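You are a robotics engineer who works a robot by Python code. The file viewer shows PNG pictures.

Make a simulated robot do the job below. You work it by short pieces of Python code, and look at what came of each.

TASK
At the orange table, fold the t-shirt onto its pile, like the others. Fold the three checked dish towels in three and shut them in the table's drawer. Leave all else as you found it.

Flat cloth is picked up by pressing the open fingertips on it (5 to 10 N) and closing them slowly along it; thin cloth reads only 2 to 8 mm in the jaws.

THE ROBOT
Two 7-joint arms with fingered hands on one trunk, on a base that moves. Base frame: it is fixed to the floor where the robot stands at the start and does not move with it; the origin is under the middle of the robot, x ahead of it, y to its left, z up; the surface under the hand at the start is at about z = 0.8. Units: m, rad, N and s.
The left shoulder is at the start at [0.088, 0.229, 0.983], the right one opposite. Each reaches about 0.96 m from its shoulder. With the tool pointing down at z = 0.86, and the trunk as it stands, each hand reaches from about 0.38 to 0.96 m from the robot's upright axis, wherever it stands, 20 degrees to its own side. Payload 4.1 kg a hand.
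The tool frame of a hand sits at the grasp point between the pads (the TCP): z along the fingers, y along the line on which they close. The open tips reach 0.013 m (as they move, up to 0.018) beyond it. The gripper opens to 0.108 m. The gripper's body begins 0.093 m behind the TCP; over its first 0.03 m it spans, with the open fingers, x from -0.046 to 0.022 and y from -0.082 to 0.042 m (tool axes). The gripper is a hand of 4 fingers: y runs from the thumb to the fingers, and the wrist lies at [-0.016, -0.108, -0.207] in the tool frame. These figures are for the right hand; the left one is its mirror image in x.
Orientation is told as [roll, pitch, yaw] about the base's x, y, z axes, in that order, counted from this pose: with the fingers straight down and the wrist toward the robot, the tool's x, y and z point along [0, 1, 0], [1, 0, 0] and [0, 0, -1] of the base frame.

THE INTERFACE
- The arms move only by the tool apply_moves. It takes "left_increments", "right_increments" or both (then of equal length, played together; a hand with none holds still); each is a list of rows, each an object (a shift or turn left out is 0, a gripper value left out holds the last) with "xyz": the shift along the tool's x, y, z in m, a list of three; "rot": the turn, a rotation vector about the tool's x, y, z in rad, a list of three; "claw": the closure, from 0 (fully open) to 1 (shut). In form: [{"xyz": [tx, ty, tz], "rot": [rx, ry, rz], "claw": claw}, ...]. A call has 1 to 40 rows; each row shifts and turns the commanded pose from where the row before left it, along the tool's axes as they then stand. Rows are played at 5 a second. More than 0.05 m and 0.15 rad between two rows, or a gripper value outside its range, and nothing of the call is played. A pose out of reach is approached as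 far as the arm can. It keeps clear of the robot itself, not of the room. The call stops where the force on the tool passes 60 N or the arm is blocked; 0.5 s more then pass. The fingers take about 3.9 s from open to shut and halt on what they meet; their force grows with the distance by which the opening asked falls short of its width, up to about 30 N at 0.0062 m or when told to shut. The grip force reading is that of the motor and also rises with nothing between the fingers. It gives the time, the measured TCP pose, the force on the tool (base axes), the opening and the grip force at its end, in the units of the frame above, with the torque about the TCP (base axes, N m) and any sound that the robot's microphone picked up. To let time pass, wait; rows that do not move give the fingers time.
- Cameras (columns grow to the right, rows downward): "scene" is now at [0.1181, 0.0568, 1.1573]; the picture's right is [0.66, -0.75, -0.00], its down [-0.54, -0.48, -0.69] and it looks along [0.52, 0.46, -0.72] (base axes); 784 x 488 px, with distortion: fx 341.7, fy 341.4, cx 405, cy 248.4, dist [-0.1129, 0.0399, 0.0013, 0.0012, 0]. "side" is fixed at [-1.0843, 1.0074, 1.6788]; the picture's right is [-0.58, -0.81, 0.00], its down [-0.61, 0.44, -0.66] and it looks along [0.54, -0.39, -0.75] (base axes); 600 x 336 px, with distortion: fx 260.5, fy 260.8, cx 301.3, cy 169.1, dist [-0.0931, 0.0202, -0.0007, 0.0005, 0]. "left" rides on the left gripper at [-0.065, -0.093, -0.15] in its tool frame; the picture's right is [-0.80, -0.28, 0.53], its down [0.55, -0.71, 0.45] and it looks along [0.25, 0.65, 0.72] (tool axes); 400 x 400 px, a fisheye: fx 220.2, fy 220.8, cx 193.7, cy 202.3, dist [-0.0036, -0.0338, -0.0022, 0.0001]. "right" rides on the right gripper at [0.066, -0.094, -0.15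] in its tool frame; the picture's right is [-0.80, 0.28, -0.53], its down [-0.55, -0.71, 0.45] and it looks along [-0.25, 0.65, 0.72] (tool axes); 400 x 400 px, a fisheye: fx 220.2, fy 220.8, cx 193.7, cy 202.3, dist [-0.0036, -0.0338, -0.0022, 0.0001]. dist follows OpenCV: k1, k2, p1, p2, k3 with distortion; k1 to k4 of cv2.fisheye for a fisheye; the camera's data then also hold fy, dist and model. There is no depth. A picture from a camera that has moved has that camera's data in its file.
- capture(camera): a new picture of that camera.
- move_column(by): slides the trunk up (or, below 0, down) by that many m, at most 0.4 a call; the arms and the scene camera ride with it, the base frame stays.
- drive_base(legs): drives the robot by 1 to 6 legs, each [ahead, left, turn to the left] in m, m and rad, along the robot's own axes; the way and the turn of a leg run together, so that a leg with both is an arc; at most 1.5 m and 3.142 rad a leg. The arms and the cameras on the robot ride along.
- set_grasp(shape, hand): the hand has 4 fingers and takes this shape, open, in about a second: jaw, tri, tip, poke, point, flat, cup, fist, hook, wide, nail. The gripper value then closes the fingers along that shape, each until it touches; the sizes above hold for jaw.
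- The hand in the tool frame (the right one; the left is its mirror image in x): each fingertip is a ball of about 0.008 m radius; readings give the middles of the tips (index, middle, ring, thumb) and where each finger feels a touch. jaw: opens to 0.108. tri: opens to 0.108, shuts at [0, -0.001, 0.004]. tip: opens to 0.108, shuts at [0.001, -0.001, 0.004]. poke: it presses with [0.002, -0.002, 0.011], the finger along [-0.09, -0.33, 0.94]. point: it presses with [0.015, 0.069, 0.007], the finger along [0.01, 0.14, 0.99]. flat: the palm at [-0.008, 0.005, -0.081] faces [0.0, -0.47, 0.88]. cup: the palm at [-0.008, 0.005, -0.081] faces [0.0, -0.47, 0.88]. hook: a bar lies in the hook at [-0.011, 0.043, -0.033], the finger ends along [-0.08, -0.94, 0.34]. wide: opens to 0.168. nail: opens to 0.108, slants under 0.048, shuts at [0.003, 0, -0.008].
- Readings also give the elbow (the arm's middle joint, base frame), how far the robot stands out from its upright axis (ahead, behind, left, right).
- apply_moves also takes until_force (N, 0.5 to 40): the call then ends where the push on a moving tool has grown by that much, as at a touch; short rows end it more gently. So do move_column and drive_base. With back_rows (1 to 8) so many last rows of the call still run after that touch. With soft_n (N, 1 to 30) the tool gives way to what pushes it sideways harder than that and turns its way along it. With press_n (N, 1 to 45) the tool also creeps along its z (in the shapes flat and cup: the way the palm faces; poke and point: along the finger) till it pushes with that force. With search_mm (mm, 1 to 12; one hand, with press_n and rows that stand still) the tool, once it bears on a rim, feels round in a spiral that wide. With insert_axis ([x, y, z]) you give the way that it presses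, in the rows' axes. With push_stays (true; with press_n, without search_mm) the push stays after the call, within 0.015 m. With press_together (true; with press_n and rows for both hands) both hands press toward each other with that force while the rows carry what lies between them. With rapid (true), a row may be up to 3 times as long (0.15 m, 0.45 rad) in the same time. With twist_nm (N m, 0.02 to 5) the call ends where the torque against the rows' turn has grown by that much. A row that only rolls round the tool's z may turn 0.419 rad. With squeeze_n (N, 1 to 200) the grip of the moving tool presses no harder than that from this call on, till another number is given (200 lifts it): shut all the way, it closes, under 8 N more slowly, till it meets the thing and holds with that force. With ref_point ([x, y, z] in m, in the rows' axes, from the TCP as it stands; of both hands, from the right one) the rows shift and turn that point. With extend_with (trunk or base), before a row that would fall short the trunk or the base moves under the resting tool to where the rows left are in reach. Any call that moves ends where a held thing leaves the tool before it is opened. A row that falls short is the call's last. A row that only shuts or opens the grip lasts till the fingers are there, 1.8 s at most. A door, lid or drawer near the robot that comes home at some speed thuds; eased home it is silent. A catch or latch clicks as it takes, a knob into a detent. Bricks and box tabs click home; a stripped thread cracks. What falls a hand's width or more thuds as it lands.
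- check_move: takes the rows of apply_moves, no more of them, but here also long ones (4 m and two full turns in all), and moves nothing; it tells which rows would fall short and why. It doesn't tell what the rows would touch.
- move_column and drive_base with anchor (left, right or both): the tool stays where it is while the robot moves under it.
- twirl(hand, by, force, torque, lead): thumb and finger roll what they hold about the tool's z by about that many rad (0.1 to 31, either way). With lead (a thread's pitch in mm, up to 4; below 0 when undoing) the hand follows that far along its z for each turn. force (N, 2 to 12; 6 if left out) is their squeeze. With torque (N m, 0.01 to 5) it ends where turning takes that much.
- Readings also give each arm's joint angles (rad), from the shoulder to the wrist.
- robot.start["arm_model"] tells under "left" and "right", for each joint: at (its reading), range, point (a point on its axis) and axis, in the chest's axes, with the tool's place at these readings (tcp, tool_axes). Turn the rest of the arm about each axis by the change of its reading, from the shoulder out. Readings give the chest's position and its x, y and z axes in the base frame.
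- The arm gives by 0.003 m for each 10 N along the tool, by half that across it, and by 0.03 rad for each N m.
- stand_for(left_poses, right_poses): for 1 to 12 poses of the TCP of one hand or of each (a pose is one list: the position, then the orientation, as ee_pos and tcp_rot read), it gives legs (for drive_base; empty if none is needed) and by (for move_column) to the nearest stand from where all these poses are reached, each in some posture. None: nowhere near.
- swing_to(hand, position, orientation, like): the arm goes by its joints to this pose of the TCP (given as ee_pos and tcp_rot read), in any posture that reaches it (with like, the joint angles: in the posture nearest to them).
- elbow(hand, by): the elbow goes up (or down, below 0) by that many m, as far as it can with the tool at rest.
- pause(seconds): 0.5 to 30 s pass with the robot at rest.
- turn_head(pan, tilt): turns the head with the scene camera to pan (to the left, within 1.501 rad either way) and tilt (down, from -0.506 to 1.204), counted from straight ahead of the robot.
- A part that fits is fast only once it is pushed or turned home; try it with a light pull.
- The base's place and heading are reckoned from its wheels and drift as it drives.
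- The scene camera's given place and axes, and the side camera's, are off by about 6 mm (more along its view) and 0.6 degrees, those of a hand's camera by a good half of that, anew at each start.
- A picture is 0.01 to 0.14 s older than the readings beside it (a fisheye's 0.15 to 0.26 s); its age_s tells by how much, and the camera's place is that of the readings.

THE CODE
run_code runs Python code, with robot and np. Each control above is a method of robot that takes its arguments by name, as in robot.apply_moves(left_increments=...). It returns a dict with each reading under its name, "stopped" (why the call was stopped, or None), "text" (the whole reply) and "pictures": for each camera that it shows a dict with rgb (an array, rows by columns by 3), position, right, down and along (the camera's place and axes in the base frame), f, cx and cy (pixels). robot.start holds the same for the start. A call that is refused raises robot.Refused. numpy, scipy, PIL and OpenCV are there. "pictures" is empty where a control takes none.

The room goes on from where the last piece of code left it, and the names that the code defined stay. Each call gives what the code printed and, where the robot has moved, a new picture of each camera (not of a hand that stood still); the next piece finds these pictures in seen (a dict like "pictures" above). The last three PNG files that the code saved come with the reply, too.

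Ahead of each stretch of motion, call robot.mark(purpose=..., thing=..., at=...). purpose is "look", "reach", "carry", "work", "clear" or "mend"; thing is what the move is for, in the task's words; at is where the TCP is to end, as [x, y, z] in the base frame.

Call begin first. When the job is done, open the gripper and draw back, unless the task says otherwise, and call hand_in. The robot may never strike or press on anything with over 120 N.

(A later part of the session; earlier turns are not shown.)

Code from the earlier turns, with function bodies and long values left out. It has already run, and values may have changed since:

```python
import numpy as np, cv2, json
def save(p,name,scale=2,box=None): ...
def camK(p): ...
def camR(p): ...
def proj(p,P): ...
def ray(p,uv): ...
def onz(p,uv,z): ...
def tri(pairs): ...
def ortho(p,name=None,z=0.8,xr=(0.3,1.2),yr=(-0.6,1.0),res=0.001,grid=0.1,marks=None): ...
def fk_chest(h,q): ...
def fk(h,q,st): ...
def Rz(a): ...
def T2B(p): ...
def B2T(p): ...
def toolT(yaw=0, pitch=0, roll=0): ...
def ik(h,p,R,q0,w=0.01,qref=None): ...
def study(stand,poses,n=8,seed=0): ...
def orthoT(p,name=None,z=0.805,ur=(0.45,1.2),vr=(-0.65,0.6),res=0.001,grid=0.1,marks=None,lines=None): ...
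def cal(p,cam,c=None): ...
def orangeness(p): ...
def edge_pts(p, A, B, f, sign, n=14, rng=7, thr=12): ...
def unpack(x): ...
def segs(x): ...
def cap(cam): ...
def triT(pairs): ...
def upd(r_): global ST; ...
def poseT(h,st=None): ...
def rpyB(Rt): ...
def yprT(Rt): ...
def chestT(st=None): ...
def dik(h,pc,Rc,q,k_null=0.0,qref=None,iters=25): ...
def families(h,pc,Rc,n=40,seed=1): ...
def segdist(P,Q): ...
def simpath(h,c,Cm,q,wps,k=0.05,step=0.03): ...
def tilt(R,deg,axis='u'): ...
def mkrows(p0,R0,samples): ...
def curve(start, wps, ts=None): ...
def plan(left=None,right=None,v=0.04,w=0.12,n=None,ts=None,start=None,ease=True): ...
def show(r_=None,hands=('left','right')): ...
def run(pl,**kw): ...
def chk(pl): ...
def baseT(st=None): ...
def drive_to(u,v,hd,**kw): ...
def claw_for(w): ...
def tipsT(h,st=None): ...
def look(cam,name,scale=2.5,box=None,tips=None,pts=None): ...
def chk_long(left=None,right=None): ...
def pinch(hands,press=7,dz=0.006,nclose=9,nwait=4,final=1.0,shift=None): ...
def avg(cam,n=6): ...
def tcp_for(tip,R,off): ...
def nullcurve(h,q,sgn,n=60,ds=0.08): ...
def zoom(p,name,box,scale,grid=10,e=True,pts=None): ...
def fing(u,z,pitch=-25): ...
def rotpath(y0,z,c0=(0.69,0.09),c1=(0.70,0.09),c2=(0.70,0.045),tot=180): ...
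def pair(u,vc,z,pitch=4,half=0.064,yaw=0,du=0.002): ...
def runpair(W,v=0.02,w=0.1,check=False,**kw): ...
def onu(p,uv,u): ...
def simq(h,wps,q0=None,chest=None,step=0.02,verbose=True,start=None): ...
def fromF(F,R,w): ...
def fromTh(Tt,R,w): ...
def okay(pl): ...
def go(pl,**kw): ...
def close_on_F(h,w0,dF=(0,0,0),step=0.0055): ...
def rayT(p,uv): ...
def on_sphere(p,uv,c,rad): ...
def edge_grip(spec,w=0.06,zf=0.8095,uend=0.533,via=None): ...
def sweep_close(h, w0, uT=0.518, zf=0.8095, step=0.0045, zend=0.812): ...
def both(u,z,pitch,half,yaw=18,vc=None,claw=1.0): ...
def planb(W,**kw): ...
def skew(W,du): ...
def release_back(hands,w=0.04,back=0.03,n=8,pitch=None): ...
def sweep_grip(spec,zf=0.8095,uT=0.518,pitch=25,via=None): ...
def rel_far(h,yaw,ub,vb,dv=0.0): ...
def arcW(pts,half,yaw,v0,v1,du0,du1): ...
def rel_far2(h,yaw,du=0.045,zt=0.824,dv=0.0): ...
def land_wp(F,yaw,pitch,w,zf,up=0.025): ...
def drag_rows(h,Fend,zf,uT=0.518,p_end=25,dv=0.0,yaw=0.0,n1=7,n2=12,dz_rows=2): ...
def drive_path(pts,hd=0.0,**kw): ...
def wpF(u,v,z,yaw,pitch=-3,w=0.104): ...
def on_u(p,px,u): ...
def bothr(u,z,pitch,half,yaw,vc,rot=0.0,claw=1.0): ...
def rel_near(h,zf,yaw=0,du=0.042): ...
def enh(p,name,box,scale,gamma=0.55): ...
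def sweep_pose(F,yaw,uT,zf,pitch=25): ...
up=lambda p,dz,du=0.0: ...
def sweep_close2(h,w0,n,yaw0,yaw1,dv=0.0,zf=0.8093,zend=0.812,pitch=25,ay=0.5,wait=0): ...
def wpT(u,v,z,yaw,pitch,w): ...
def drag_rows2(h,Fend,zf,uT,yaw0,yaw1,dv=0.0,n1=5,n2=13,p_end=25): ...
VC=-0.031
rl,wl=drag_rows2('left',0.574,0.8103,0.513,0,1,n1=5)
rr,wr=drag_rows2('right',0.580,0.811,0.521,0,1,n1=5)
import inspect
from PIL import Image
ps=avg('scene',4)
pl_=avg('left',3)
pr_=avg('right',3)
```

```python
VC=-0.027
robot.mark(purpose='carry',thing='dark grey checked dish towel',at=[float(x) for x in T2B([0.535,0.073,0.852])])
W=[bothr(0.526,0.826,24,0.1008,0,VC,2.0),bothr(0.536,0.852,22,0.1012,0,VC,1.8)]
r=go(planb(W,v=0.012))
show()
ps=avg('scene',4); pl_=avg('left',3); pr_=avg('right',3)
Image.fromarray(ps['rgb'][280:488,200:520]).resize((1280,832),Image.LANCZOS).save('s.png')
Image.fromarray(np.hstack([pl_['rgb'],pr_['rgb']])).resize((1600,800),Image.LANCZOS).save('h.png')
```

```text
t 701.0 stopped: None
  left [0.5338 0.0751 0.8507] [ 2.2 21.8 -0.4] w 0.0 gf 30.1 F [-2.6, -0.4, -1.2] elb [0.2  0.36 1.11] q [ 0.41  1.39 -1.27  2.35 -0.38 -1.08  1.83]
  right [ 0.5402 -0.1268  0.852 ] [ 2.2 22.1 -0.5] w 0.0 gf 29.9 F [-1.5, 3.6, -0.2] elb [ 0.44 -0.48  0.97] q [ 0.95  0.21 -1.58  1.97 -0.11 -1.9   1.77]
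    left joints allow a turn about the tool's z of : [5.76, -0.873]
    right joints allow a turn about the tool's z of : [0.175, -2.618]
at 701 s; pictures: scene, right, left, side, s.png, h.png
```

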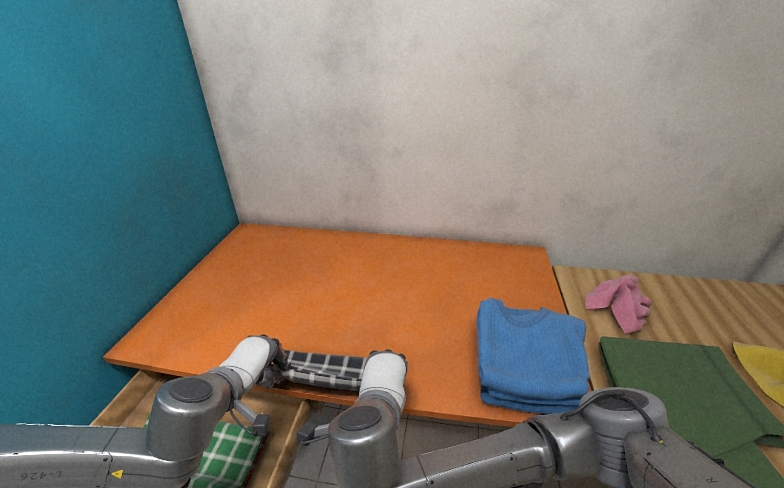

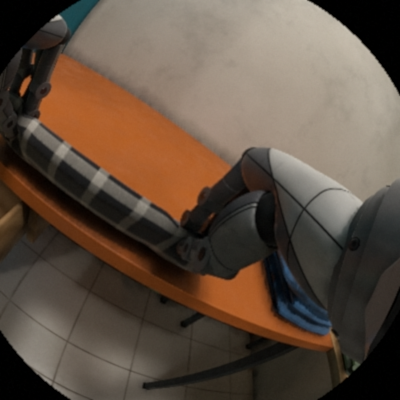

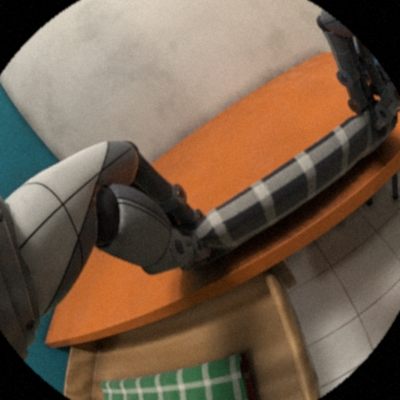

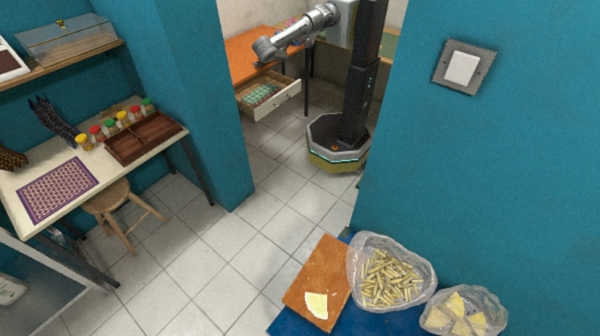

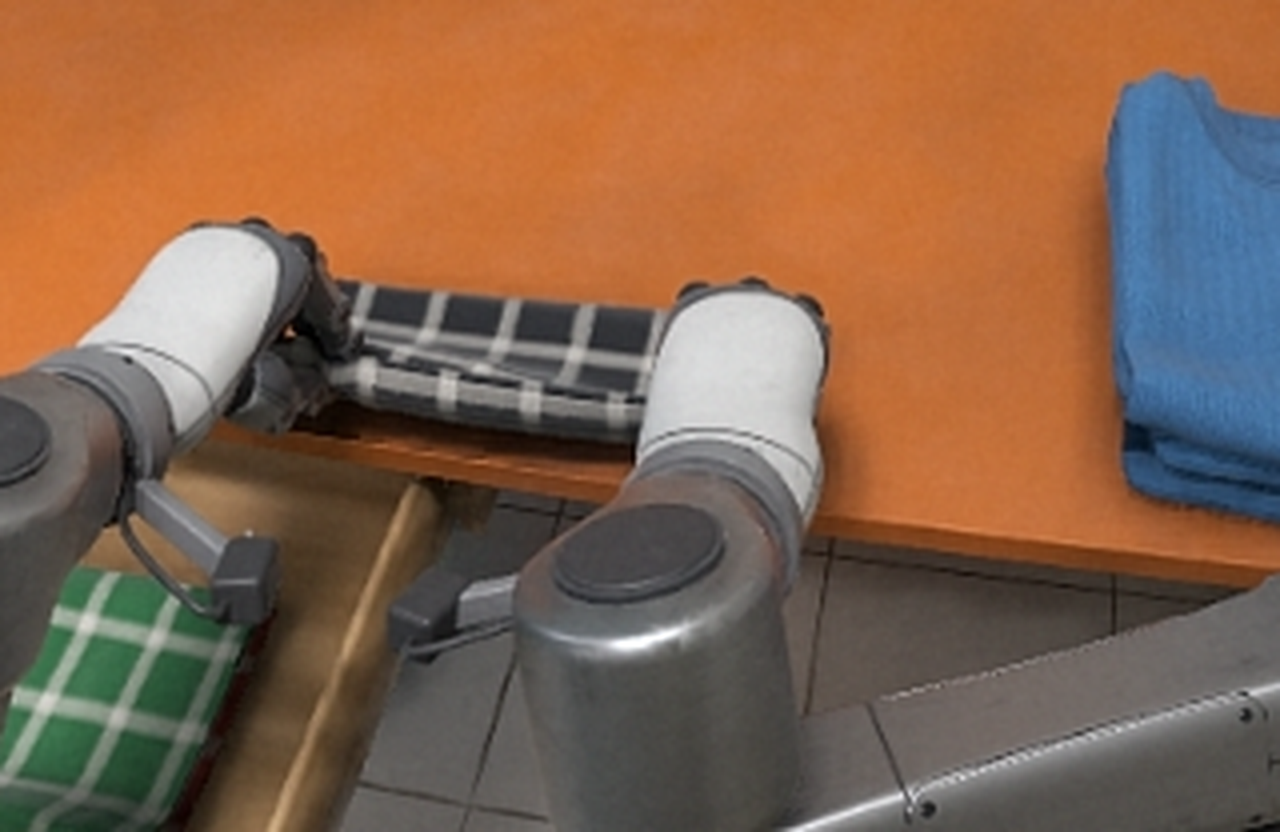

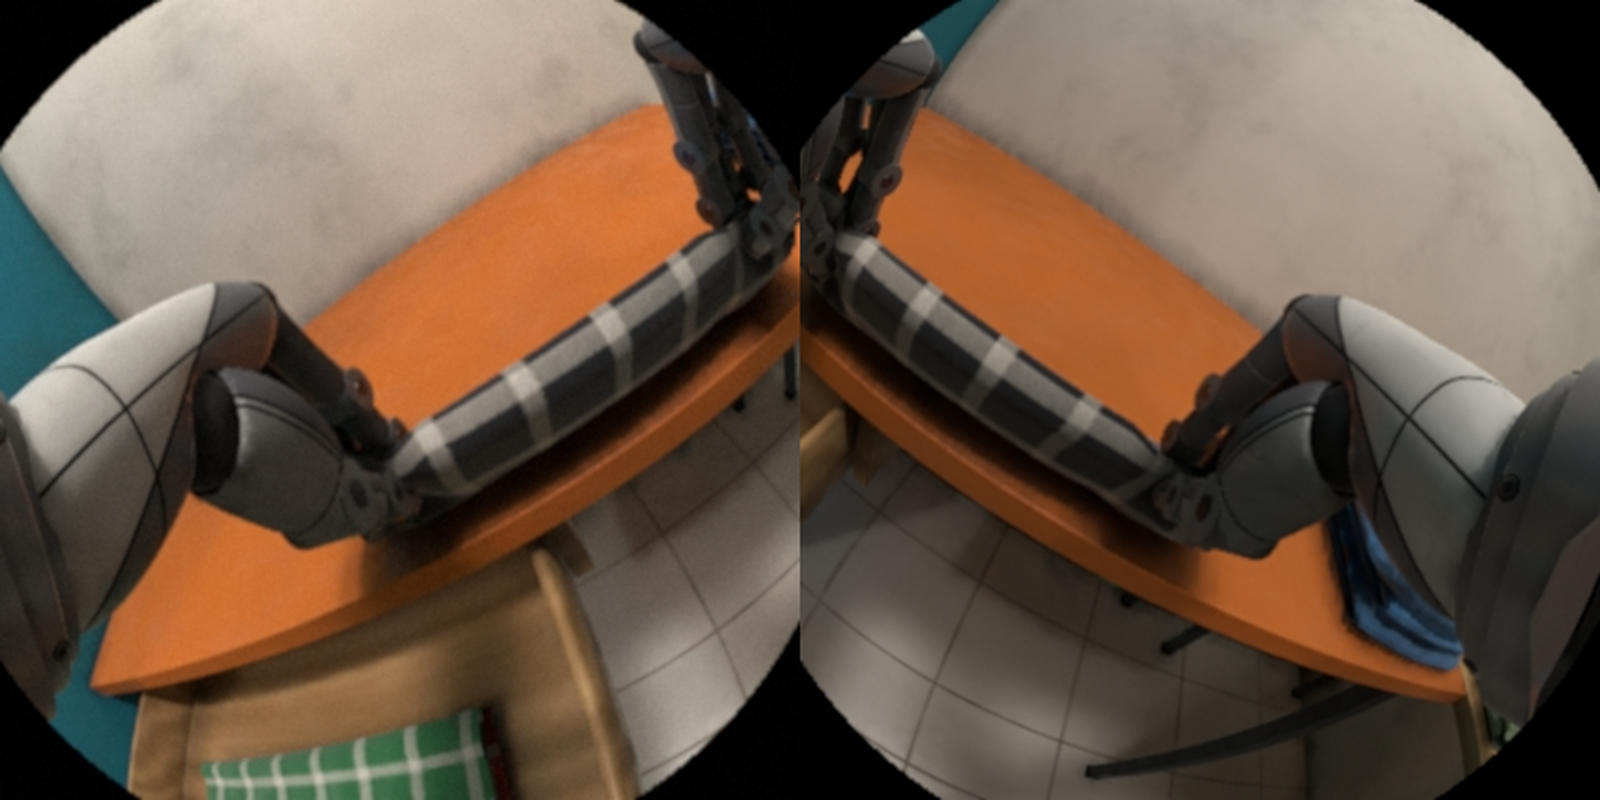

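```python
for vc in (-0.027,-0.06,-0.10):
    du=0.172
    W=[bothr(0.568,0.892,20,0.102,0,vc,1.5),bothr(0.618,0.935,18,0.102,0,vc,1.5)]+[bothr(u+du,z+0.008,p,0.1025,0,vc,2.5) for u,z,p in [(0.495,0.885,20),(0.522,0.838,22),(0.462,0.783,19),(0.391,0.739,15)]]+[bothr(0.35+du,0.75,-4,0.1025,0,vc,2.5)]
    print('vc',vc)
    for i,h in enumerate(('left','right')):
        simq(h,[w_[i] for w_ in W])
print(robot.start['arm_model']['right'])
```

```text
vc -0.027
left [0.565 0.075 0.892] err 0.000 q [ 0.54  1.42 -1.22  2.39 -0.15 -1.07  1.73] elb [0.22 0.36 1.14] max elb v(u>.25) -9.00
left [0.615 0.075 0.935] err 0.000 q [ 0.7   1.41 -1.17  2.35  0.13 -1.06  1.6 ] elb [0.25 0.36 1.16] max elb v(u>.25) 0.36
left [0.663 0.075 0.893] err 0.000 q [ 0.67  1.27 -1.16  2.15  0.04 -1.01  1.59] elb [0.27 0.34 1.11] max elb v(u>.25) 0.35
left [0.69  0.075 0.846] err 0.000 q [ 0.61  1.16 -1.15  1.98 -0.08 -0.93  1.6 ] elb [0.28 0.32 1.07] max elb v(u>.25) 0.33
left [0.63  0.075 0.791] err 0.000 q [ 0.45  1.15 -1.13  2.03 -0.19 -0.94  1.63] elb [0.24 0.33 1.04] max elb v(u>.25) 0.33
left [0.559 0.075 0.747] err 0.000 q [ 0.28  1.15 -1.12  2.09 -0.28 -0.96  1.65] elb [0.2  0.33 1.02] max elb v(u>.25) -9.00
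left [0.518 0.075 0.75 ] err 0.000 q [ 0.42  1.24 -1.17  2.23  0.23 -1.07  1.45] elb [0.22 0.34 1.06] max elb v(u>.25) -9.00
right [ 0.571 -0.129  0.892] err 0.000 q [ 0.98  0.22 -1.43  1.99 -0.02 -1.9   1.67] elb [ 0.45 -0.48  0.98] max elb v(u>.25) -0.48
right [ 0.621 -0.129  0.935] err 0.000 q [ 1.04  0.24 -1.28  1.94  0.09 -1.84  1.56] elb [ 0.47 -0.48  1.01] max elb v(u>.25) -0.48
right [ 0.671 -0.129  0.893] err 0.000 q [ 1.    0.25 -1.3   1.76  0.02 -1.63  1.55] elb [ 0.46 -0.48  1.  ] max elb v(u>.25) -0.48
right [ 0.698 -0.129  0.846] err 0.000 q [ 0.96  0.24 -1.35  1.61 -0.06 -1.48  1.59] elb [ 0.45 -0.48  0.98] max elb v(u>.25) -0.48
right [ 0.638 -0.129  0.791] err 0.000 q [ 0.83  0.21 -1.39  1.65 -0.15 -1.52  1.6 ] elb [ 0.42 -0.49  0.94] max elb v(u>.25) -0.48
right [ 0.567 -0.129  0.747] err 0.000 q [ 0.7   0.18 -1.44  1.71 -0.22 -1.59  1.61] elb [ 0.38 -0.49  0.9 ] max elb v(u>.25) -0.49
right [ 0.526 -0.129  0.75 ] err 0.000 q [ 0.65  0.13 -1.26  1.8   0.08 -1.72  1.44] elb [ 0.36 -0.47  0.89] max elb v(u>.25) -0.47
vc -0.06
left [0.565 0.042 0.892] err 0.000 q [ 0.57  1.32 -1.23  2.42 -0.13 -1.19  1.68] elb [0.24 0.35 1.11] max elb v(u>.25) -9.00
left [0.615 0.042 0.935] err 0.000 q [ 0.72  1.32 -1.16  2.37  0.14 -1.18  1.58] elb [0.27 0.34 1.13] max elb v(u>.25) 0.35
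left [0.663 0.042 0.893] err 0.000 q [ 0.69  1.19 -1.16  2.18  0.05 -1.11  1.56] elb [0.29 0.32 1.09] max elb v(u>.25) 0.34
left [0.69  0.042 0.846] err 0.000 q [ 0.63  1.09 -1.15  2.   -0.08 -1.01  1.58] elb [0.3  0.31 1.05] max elb v(u>.25) 0.32
left [0.63  0.042 0.791] err 0.000 q [ 0.47  1.08 -1.15  2.05 -0.19 -1.03  1.6 ] elb [0.26 0.31 1.02] max elb v(u>.25) 0.31
left [0.559 0.042 0.747] err 0.000 q [ 0.31  1.08 -1.15  2.11 -0.28 -1.05  1.61] elb [0.21 0.32 1.  ] max elb v(u>.25) -9.00
left [0.518 0.042 0.75 ] err 0.000 q [ 0.42  1.15 -1.16  2.25  0.22 -1.17  1.44] elb [0.24 0.33 1.04] max elb v(u>.25) -9.00
right [ 0.571 -0.162  0.892] err 0.000 q [ 0.95  0.3  -1.43  2.07 -0.05 -1.89  1.66] elb [ 0.45 -0.51  0.98] max elb v(u>.25) -0.49
right [ 0.621 -0.162  0.935] err 0.000 q [ 1.01  0.32 -1.27  2.02  0.09 -1.84  1.55] elb [ 0.47 -0.51  1.  ] max elb v(u>.25) -0.51
right [ 0.671 -0.162  0.893] err 0.000 q [ 0.97  0.33 -1.29  1.84  0.01 -1.62  1.53] elb [ 0.46 -0.52  0.99] max elb v(u>.25) -0.51
right [ 0.698 -0.162  0.846] err 0.000 q [ 0.93  0.31 -1.33  1.68 -0.08 -1.47  1.57] elb [ 0.45 -0.51  0.98] max elb v(u>.25) -0.51
right [ 0.638 -0.162  0.791] err 0.000 q [ 0.79  0.29 -1.37  1.73 -0.17 -1.52  1.58] elb [ 0.41 -0.52  0.93] max elb v(u>.25) -0.52
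right [ 0.567 -0.162  0.747] err 0.000 q [ 0.66  0.26 -1.42  1.78 -0.24 -1.58  1.58] elb [ 0.37 -0.52  0.89] max elb v(u>.25) -0.52
right [ 0.526 -0.162  0.75 ] err 0.000 q [ 0.62  0.21 -1.25  1.88  0.07 -1.72  1.42] elb [ 0.36 -0.5   0.88] max elb v(u>.25) -0.50
vc -0.1
left [0.565 0.002 0.892] err 0.000 q [ 0.6   1.19 -1.25  2.44 -0.12 -1.34  1.63] elb [0.27 0.33 1.07] max elb v(u>.25) 0.34
left [0.615 0.002 0.935] err 0.000 q [ 0.75  1.19 -1.16  2.39  0.14 -1.32  1.55] elb [0.3  0.32 1.1 ] max elb v(u>.25) 0.33
left [0.663 0.002 0.893] err 0.000 q [ 0.71  1.08 -1.16  2.19  0.04 -1.22  1.54] elb [0.32 0.3  1.06] max elb v(u>.25) 0.31
left [0.69  0.002 0.846] err 0.000 q [ 0.65  1.   -1.16  2.02 -0.08 -1.11  1.55] elb [0.32 0.28 1.03] max elb v(u>.25) 0.29
left [0.63  0.002 0.791] err 0.000 q [ 0.5   0.98 -1.17  2.06 -0.19 -1.13  1.57] elb [0.27 0.29 1.  ] max elb v(u>.25) 0.29
left [0.559 0.002 0.747] err 0.000 q [ 0.34  0.99 -1.18  2.13 -0.28 -1.16  1.58] elb [0.23 0.29 0.98] max elb v(u>.25) 0.29
left [0.518 0.002 0.75 ] err 0.000 q [ 0.43  1.03 -1.15  2.26  0.2  -1.3   1.43] elb [0.25 0.3  1.  ] max elb v(u>.25) -9.00
right [ 0.571 -0.202  0.892] err 0.000 q [ 0.91  0.4  -1.42  2.16 -0.07 -1.88  1.64] elb [ 0.44 -0.55  0.98] max elb v(u>.25) -0.49
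right [ 0.621 -0.202  0.935] err 0.000 q [ 0.97  0.42 -1.26  2.11  0.08 -1.82  1.54] elb [ 0.46 -0.55  1.  ] max elb v(u>.25) -0.55
right [ 0.671 -0.202  0.893] err 0.000 q [ 0.93  0.43 -1.28  1.92  0.01 -1.6   1.52] elb [ 0.45 -0.56  0.99] max elb v(u>.25) -0.55
right [ 0.698 -0.202  0.846] err 0.000 q [ 0.89  0.41 -1.31  1.76 -0.09 -1.45  1.55] elb [ 0.44 -0.55  0.97] max elb v(u>.25) -0.55
right [ 0.638 -0.202  0.791] err 0.000 q [ 0.75  0.38 -1.35  1.81 -0.18 -1.49  1.56] elb [ 0.4  -0.56  0.93] max elb v(u>.25) -0.55
right [ 0.567 -0.202  0.747] err 0.000 q [ 0.62  0.35 -1.4   1.87 -0.26 -1.56  1.56] elb [ 0.36 -0.56  0.89] max elb v(u>.25) -0.56
right [ 0.526 -0.202  0.75 ] err 0.000 q [ 0.59  0.3  -1.24  1.97  0.08 -1.71  1.4 ] elb [ 0.35 -0.54  0.89] max elb v(u>.25) -0.54
{'at': [1.6626, 0.62116, -0.96203, 1.57219, -2.02004, 1.71566, -1.94971], 'range': [[-1.15192, 2.96706], [-0.40143, 2.56563], [-2.56563, 2.56563], [0.03491, 2.51327], [-2.86234, 2.86234], [-2.00713, 2.00713], [-3.00197, 3.00197]], 'point': [[0.0661, -0.1664, 0.0004], [0.0877, -0.233, 0.0232], [0.1961, -0.2647, 0.0439], [0.4556, -0.3097, 0.1028], [0.5068, -0.2213, 0.1442], [0.5042, 0.0091, 0.1833], [0.5376, 0.0092, 0.1396]], 'axis': [[-0.0012, -0.9556, 0.2948], [0.0956, -0.2935, -0.9512], [0.9441, -0.2761, 0.1801], [-0.2588, -0.2826, 0.9237], [0.2028, 0.919, 0.338], [-0.7382, 0.3703, -0.5638], [0.6073, 0.0011, -0.7945]], 'slides': [False, False, False, False, False, False, False], 'tcp': [0.6139, 0.0256, -0.0229], 'tool_axes': [[-0.0004, 1.0, 0.0011], [1.0, 0.0004, 0.0069], [0.0069, 0.0011, -1.0]]}
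at 701 s; pictures: none, as the robot has not moved
```

```python
robot.mark(purpose='carry',thing='dark grey checked dish towel',at=[float(x) for x in T2B([0.443,0.34,0.935])])
W=[bothr(0.570,0.892,20,0.1017,0,VC,1.8),bothr(0.618,0.937,18,0.102,0,VC,1.8)]
r=go(planb(W,v=0.016))
show()
ps=avg('scene',3); pl_=avg('left',3); pr_=avg('right',3)
Image.fromarray(np.hstack([pl_['rgb'],pr_['rgb']])).resize((1600,800),Image.LANCZOS).save('h.png')
```

```text
t 703.5 stopped: None
  left [0.6145 0.0741 0.9365] [ 1.7 18.   0.3] w 0.0 gf 29.7 F [-2.0, -0.8, -1.0] elb [0.25 0.35 1.17] q [ 0.74  1.42 -1.21  2.36  0.12 -1.07  1.62]
  right [ 0.6211 -0.1297  0.9367] [ 1.6 17.9  0.1] w 0.0 gf 29.6 F [-0.5, 2.7, -0.5] elb [ 0.48 -0.48  1.03] q [ 1.09  0.27 -1.32  1.95  0.14 -1.83  1.63]
    left joints allow a turn about the tool's z of : [1.047, -0.873]
    right joints allow a turn about the tool's z of : [1.047, -1.745]
at 704 s; pictures: scene, right, left, side, h.png
```

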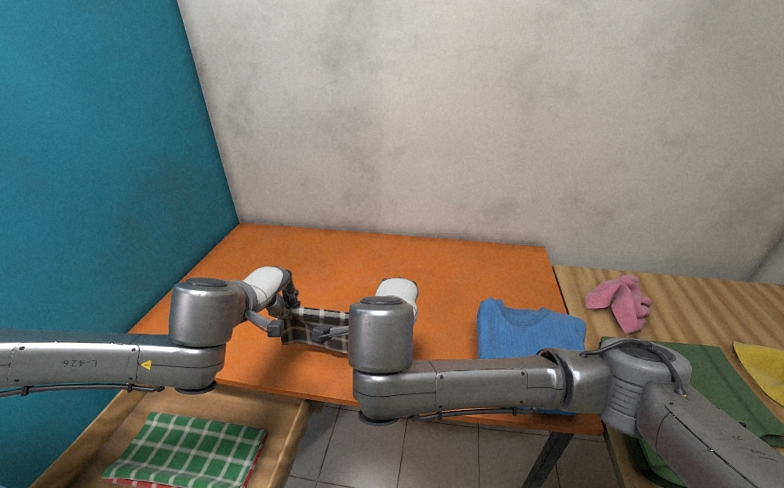

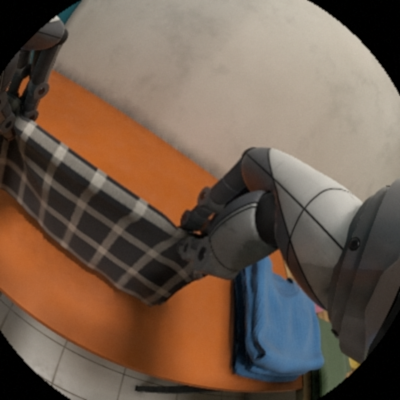

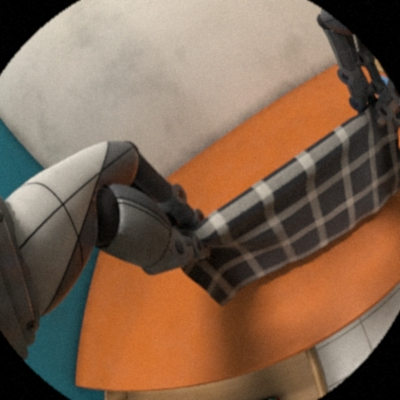

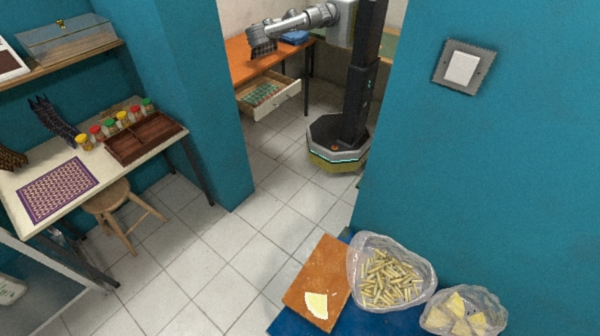

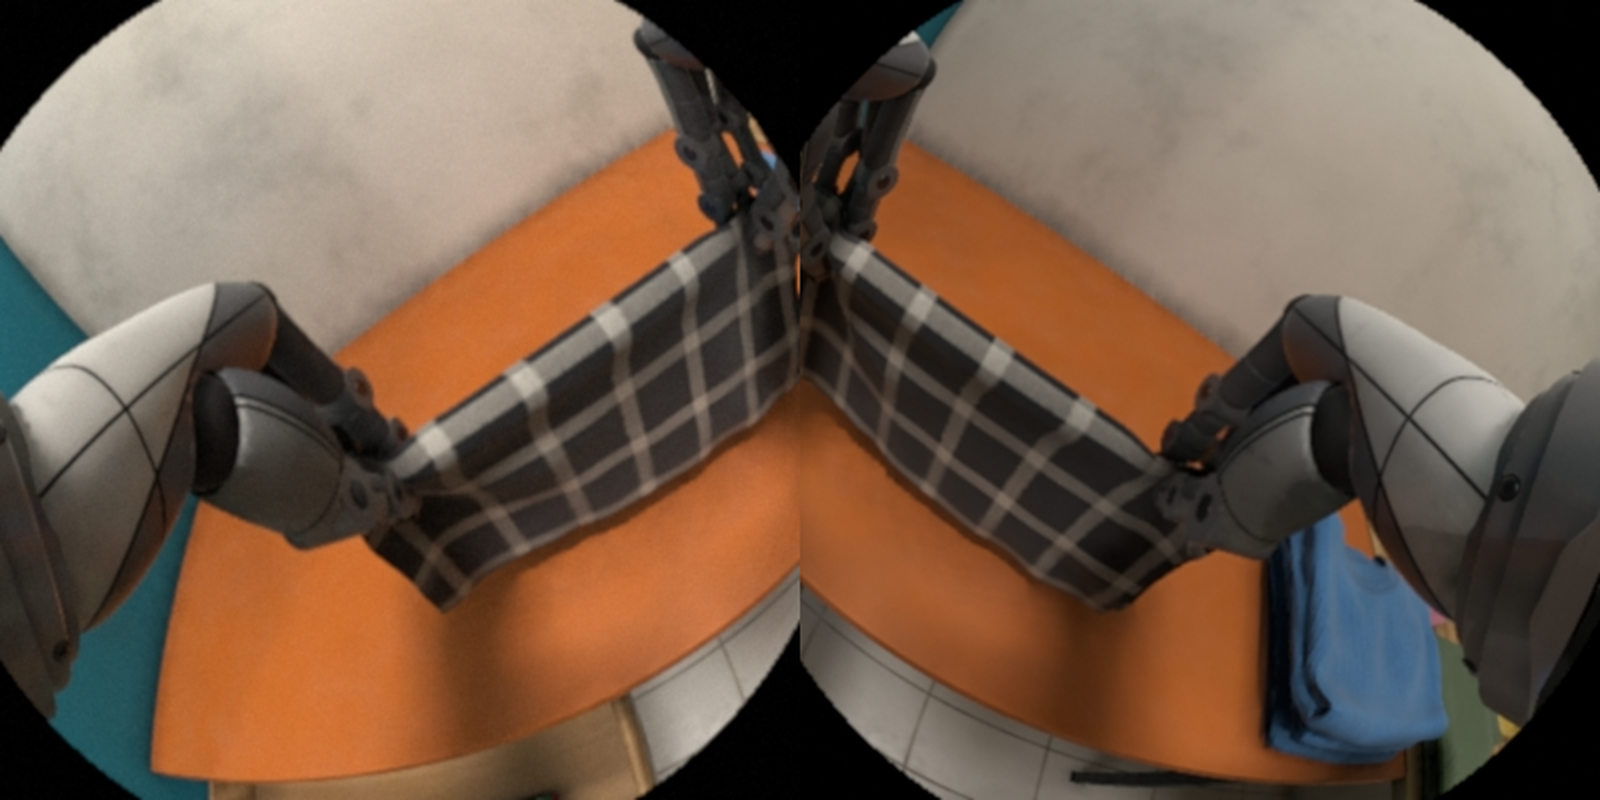

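```python
ps=avg('scene',6)
orthoT(ps,'o2.png',z=0.72,ur=(0.2,0.62),vr=(-0.02,0.48),res=0.0005,grid=0.05)
enh(ps,'s.png',(230,250,440,380),6)
pd=avg('side',6); enh(pd,'d.png',(215,0,335,130),8)
```

```text
at 704 s; pictures: o2.png, s.png, d.png
```

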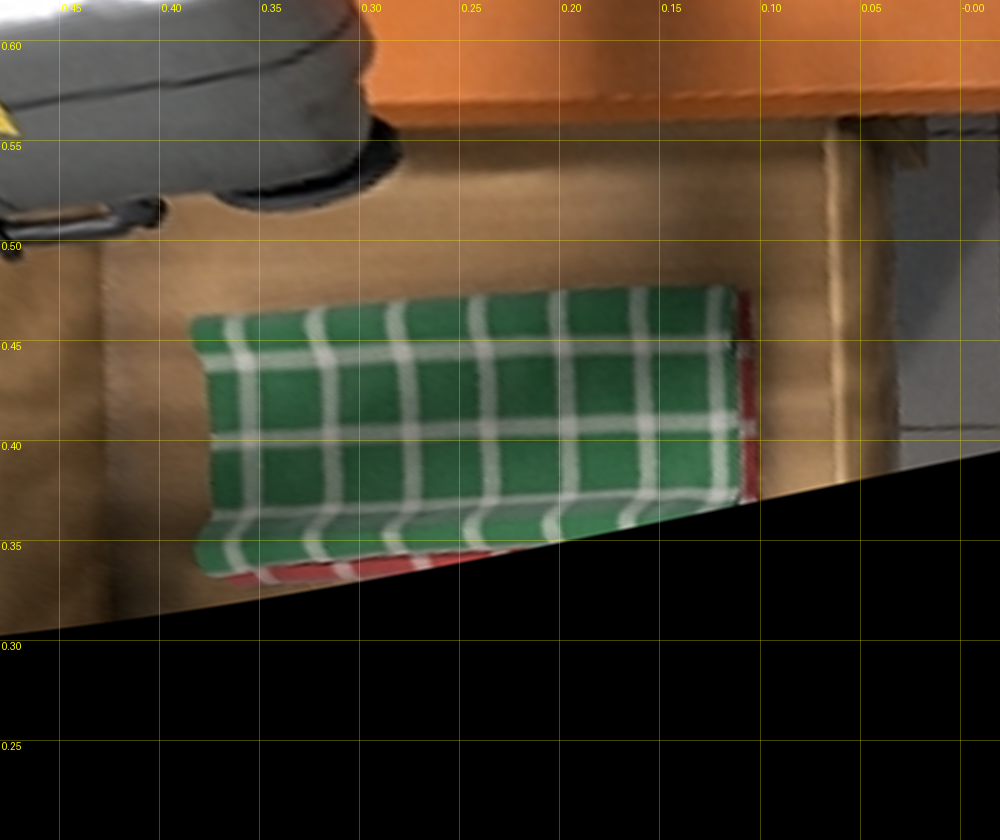

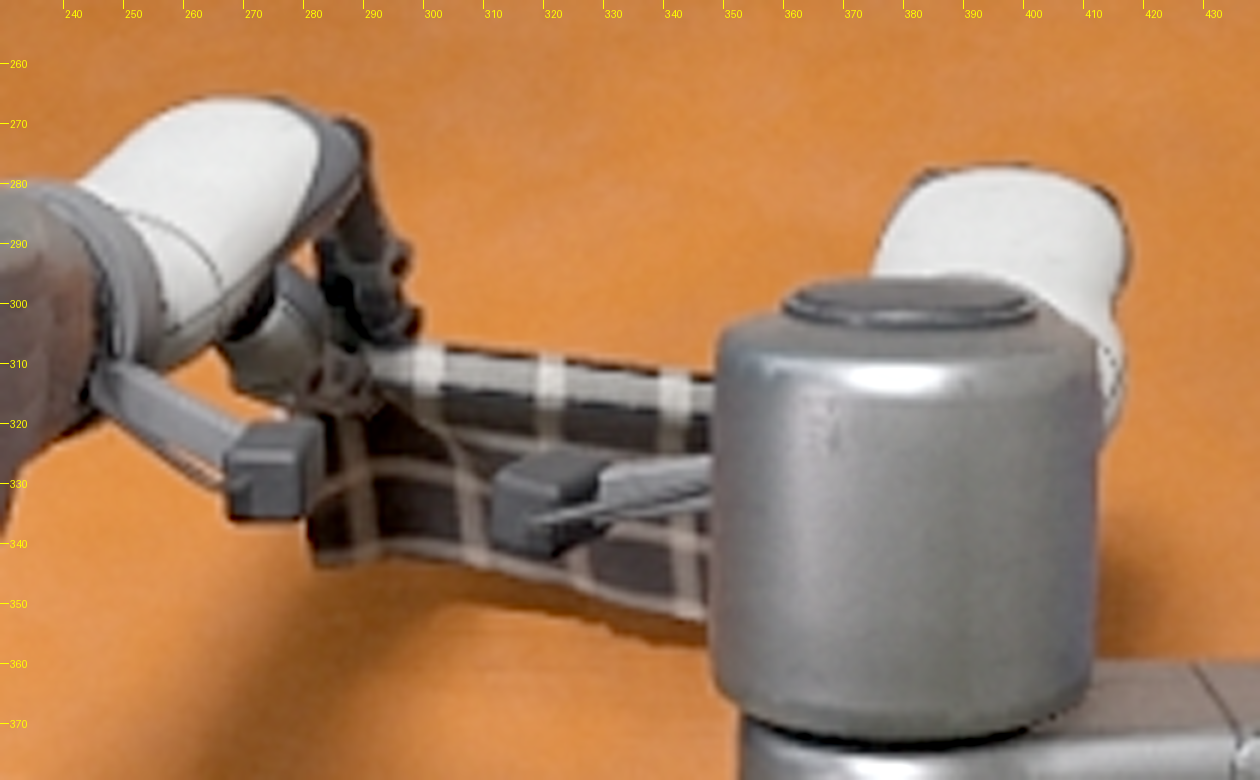

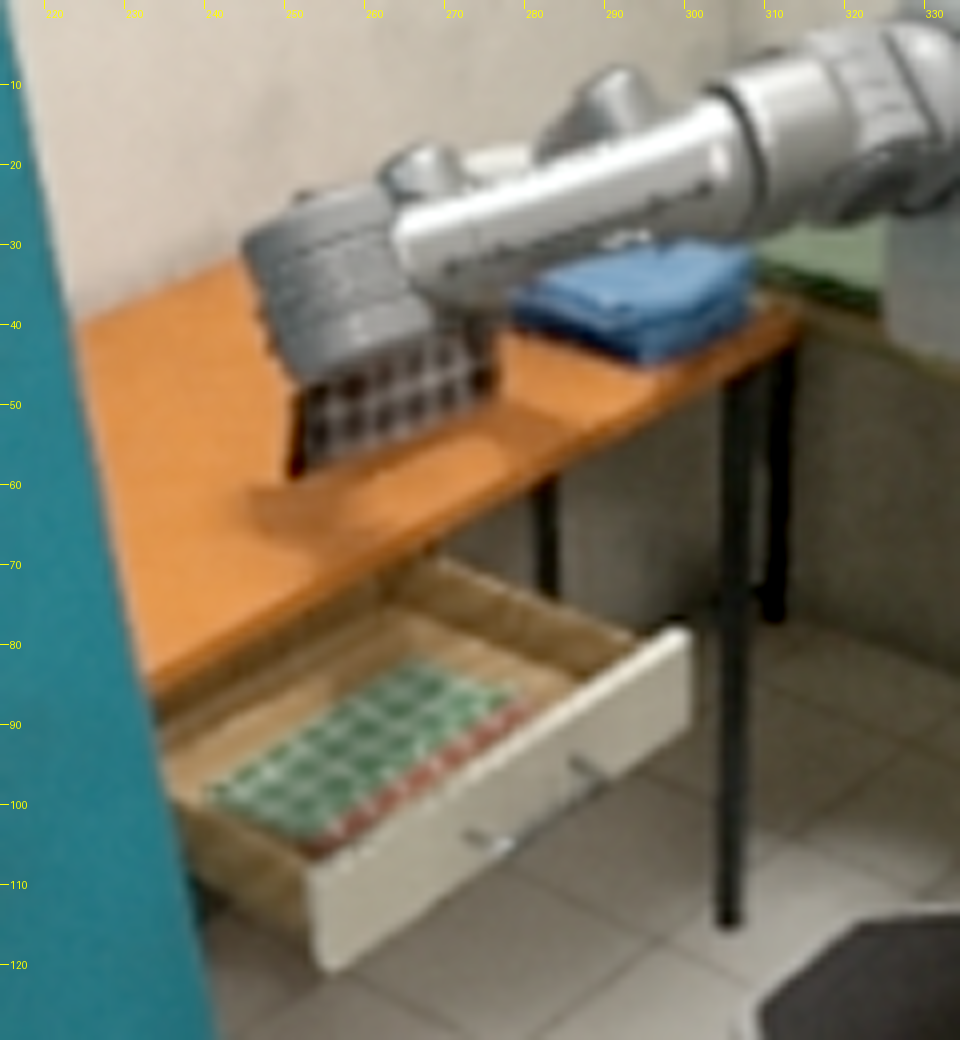

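```python
robot.mark(purpose='carry',thing='dark grey checked dish towel',at=[float(x) for x in T2B([0.443,0.346,0.937])])
r=drive_path([(-0.137,0.026)],hd=1.1)
print(baseT()); show()
ps=avg('scene',6)
orthoT(ps,'o2.png',z=0.72,ur=(0.2,0.62),vr=(-0.02,0.48),res=0.0005,grid=0.05)
pl_=avg('left',3); pr_=avg('right',3)
Image.fromarray(np.hstack([pl_['rgb'],pr_['rgb']])).resize((1600,800),Image.LANCZOS).save('h.png')
```

```text
(array([-0.1328,  0.0248]), np.float64(1.233578987594769))
t 706.7 stopped: None
  left [0.4404 0.3506 0.9365] [ 2.2 18.   0.3] w 0.0 gf 29.6 F [-0.2, -1.3, -1.6] elb [0.07 0.63 1.17] q [ 0.74  1.42 -1.21  2.36  0.12 -1.07  1.62]
  right [0.4483 0.1468 0.9365] [ 2.1 18.   0.1] w 0.0 gf 30.5 F [0.4, 2.8, -0.1] elb [ 0.31 -0.21  1.03] q [ 1.09  0.27 -1.32  1.95  0.14 -1.83  1.63]
at 707 s; pictures: scene, right, left, side, o2.png, h.png
```

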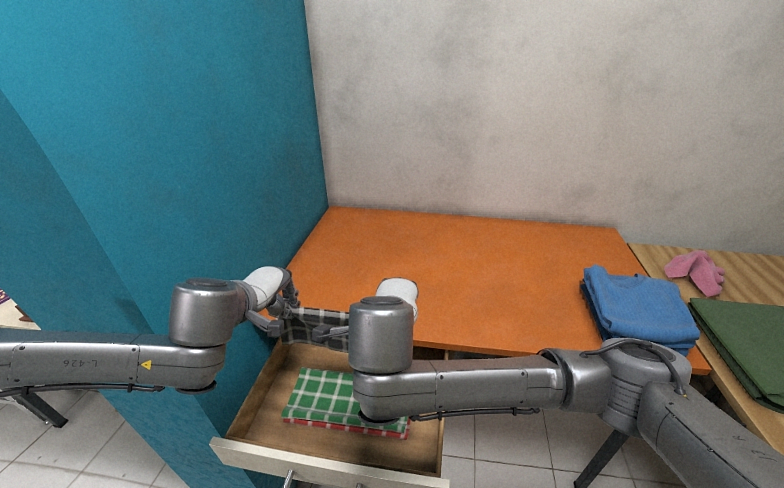

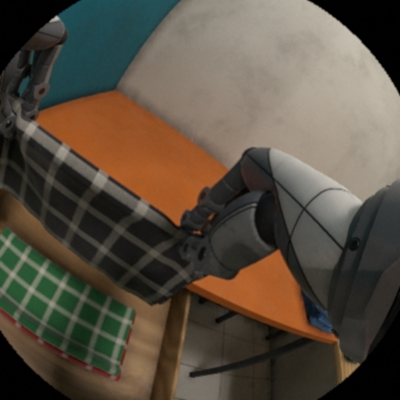

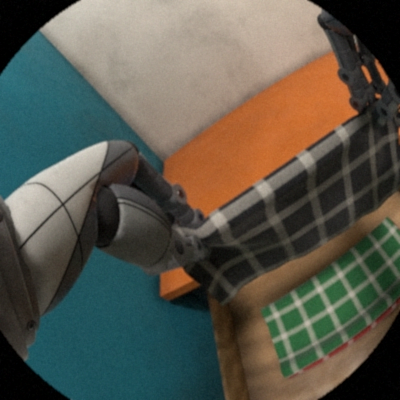

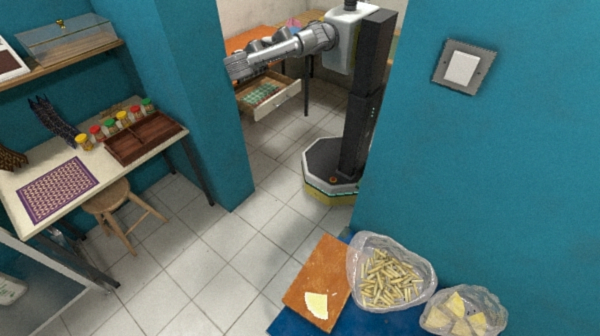

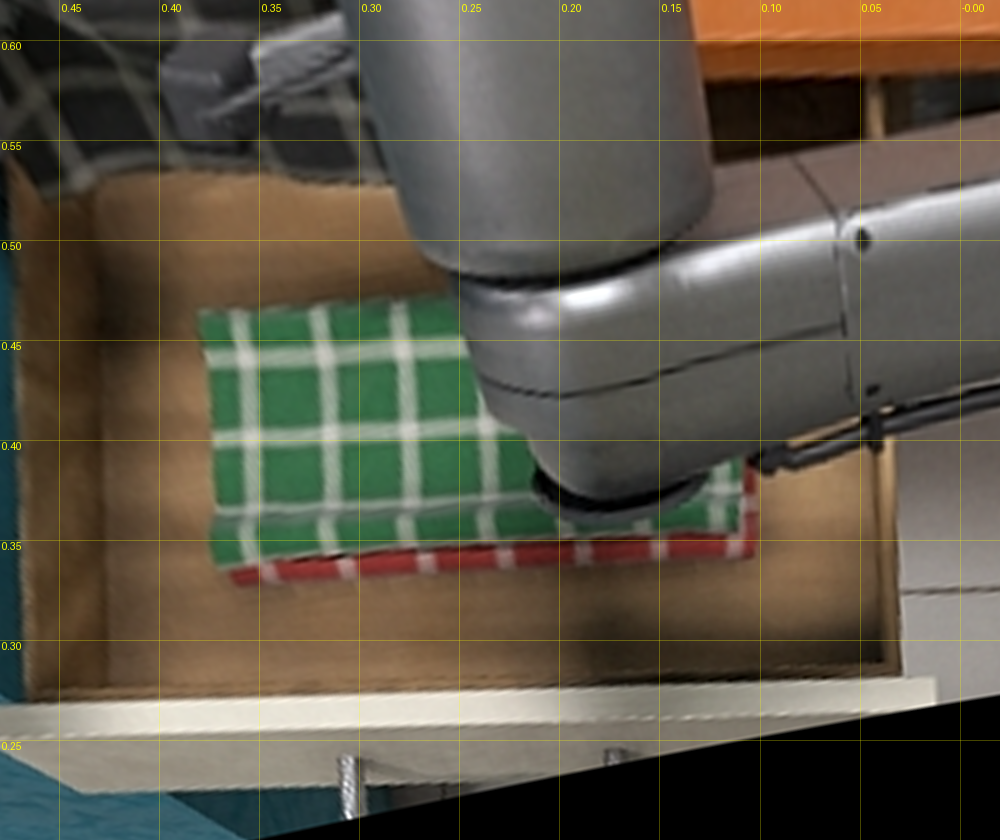

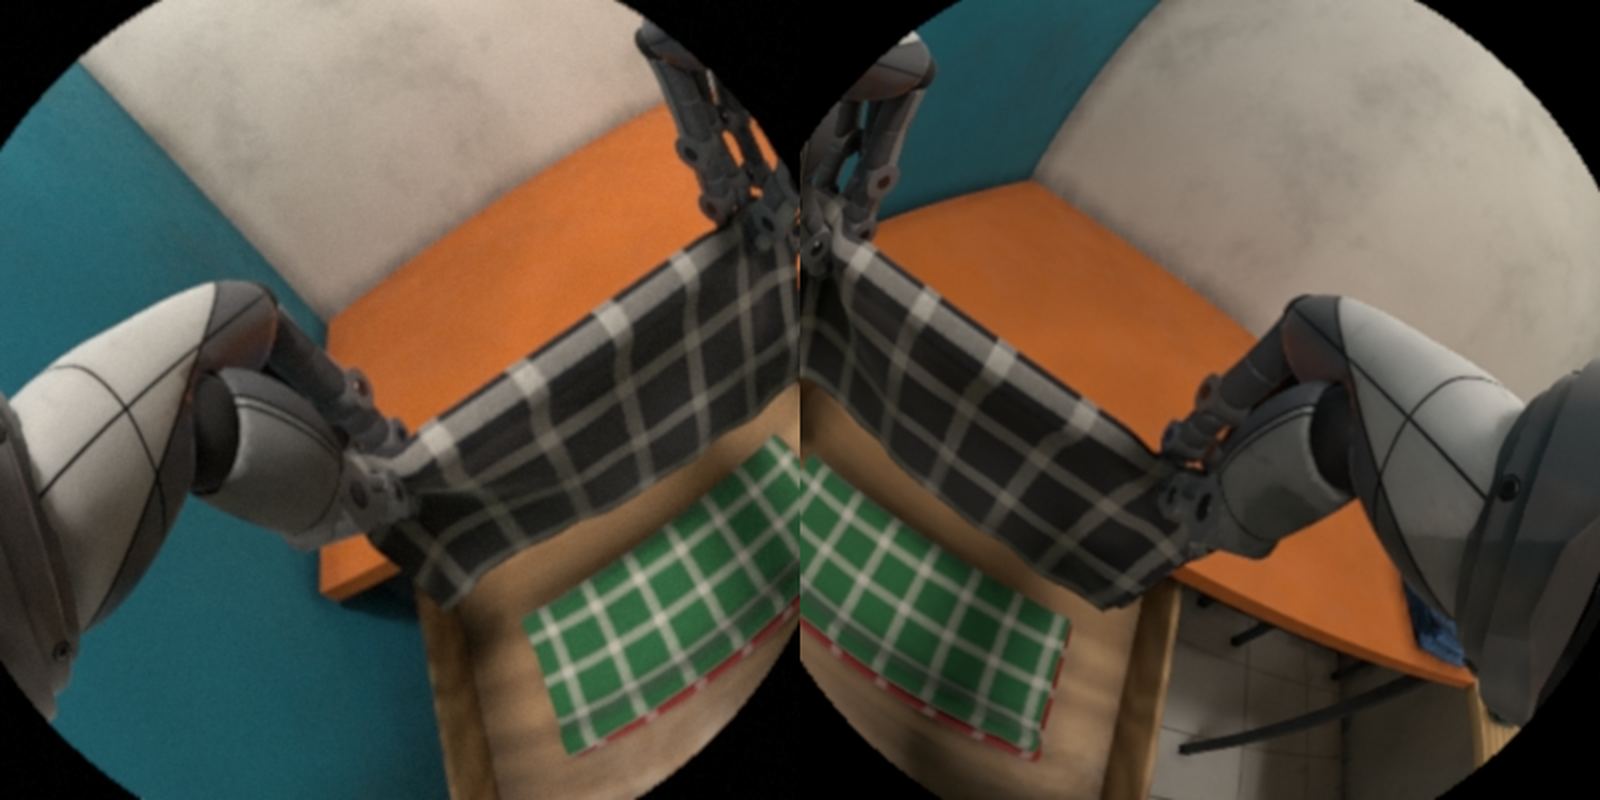

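```python
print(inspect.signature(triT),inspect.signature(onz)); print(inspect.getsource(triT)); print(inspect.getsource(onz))
orthoT(ps,'o1.png',z=0.801,ur=(0.42,0.62),vr=(-0.2,0.52),res=0.0005,grid=0.05)
enh(pl_,'l.png',(170,200,400,400),5); enh(pr_,'r.png',(0,200,230,400),5)
```

```text
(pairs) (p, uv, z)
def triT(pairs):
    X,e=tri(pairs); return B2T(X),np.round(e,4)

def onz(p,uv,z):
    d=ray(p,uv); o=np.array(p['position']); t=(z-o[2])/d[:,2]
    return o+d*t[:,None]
at 707 s; pictures: o1.png, l.png, r.png
```

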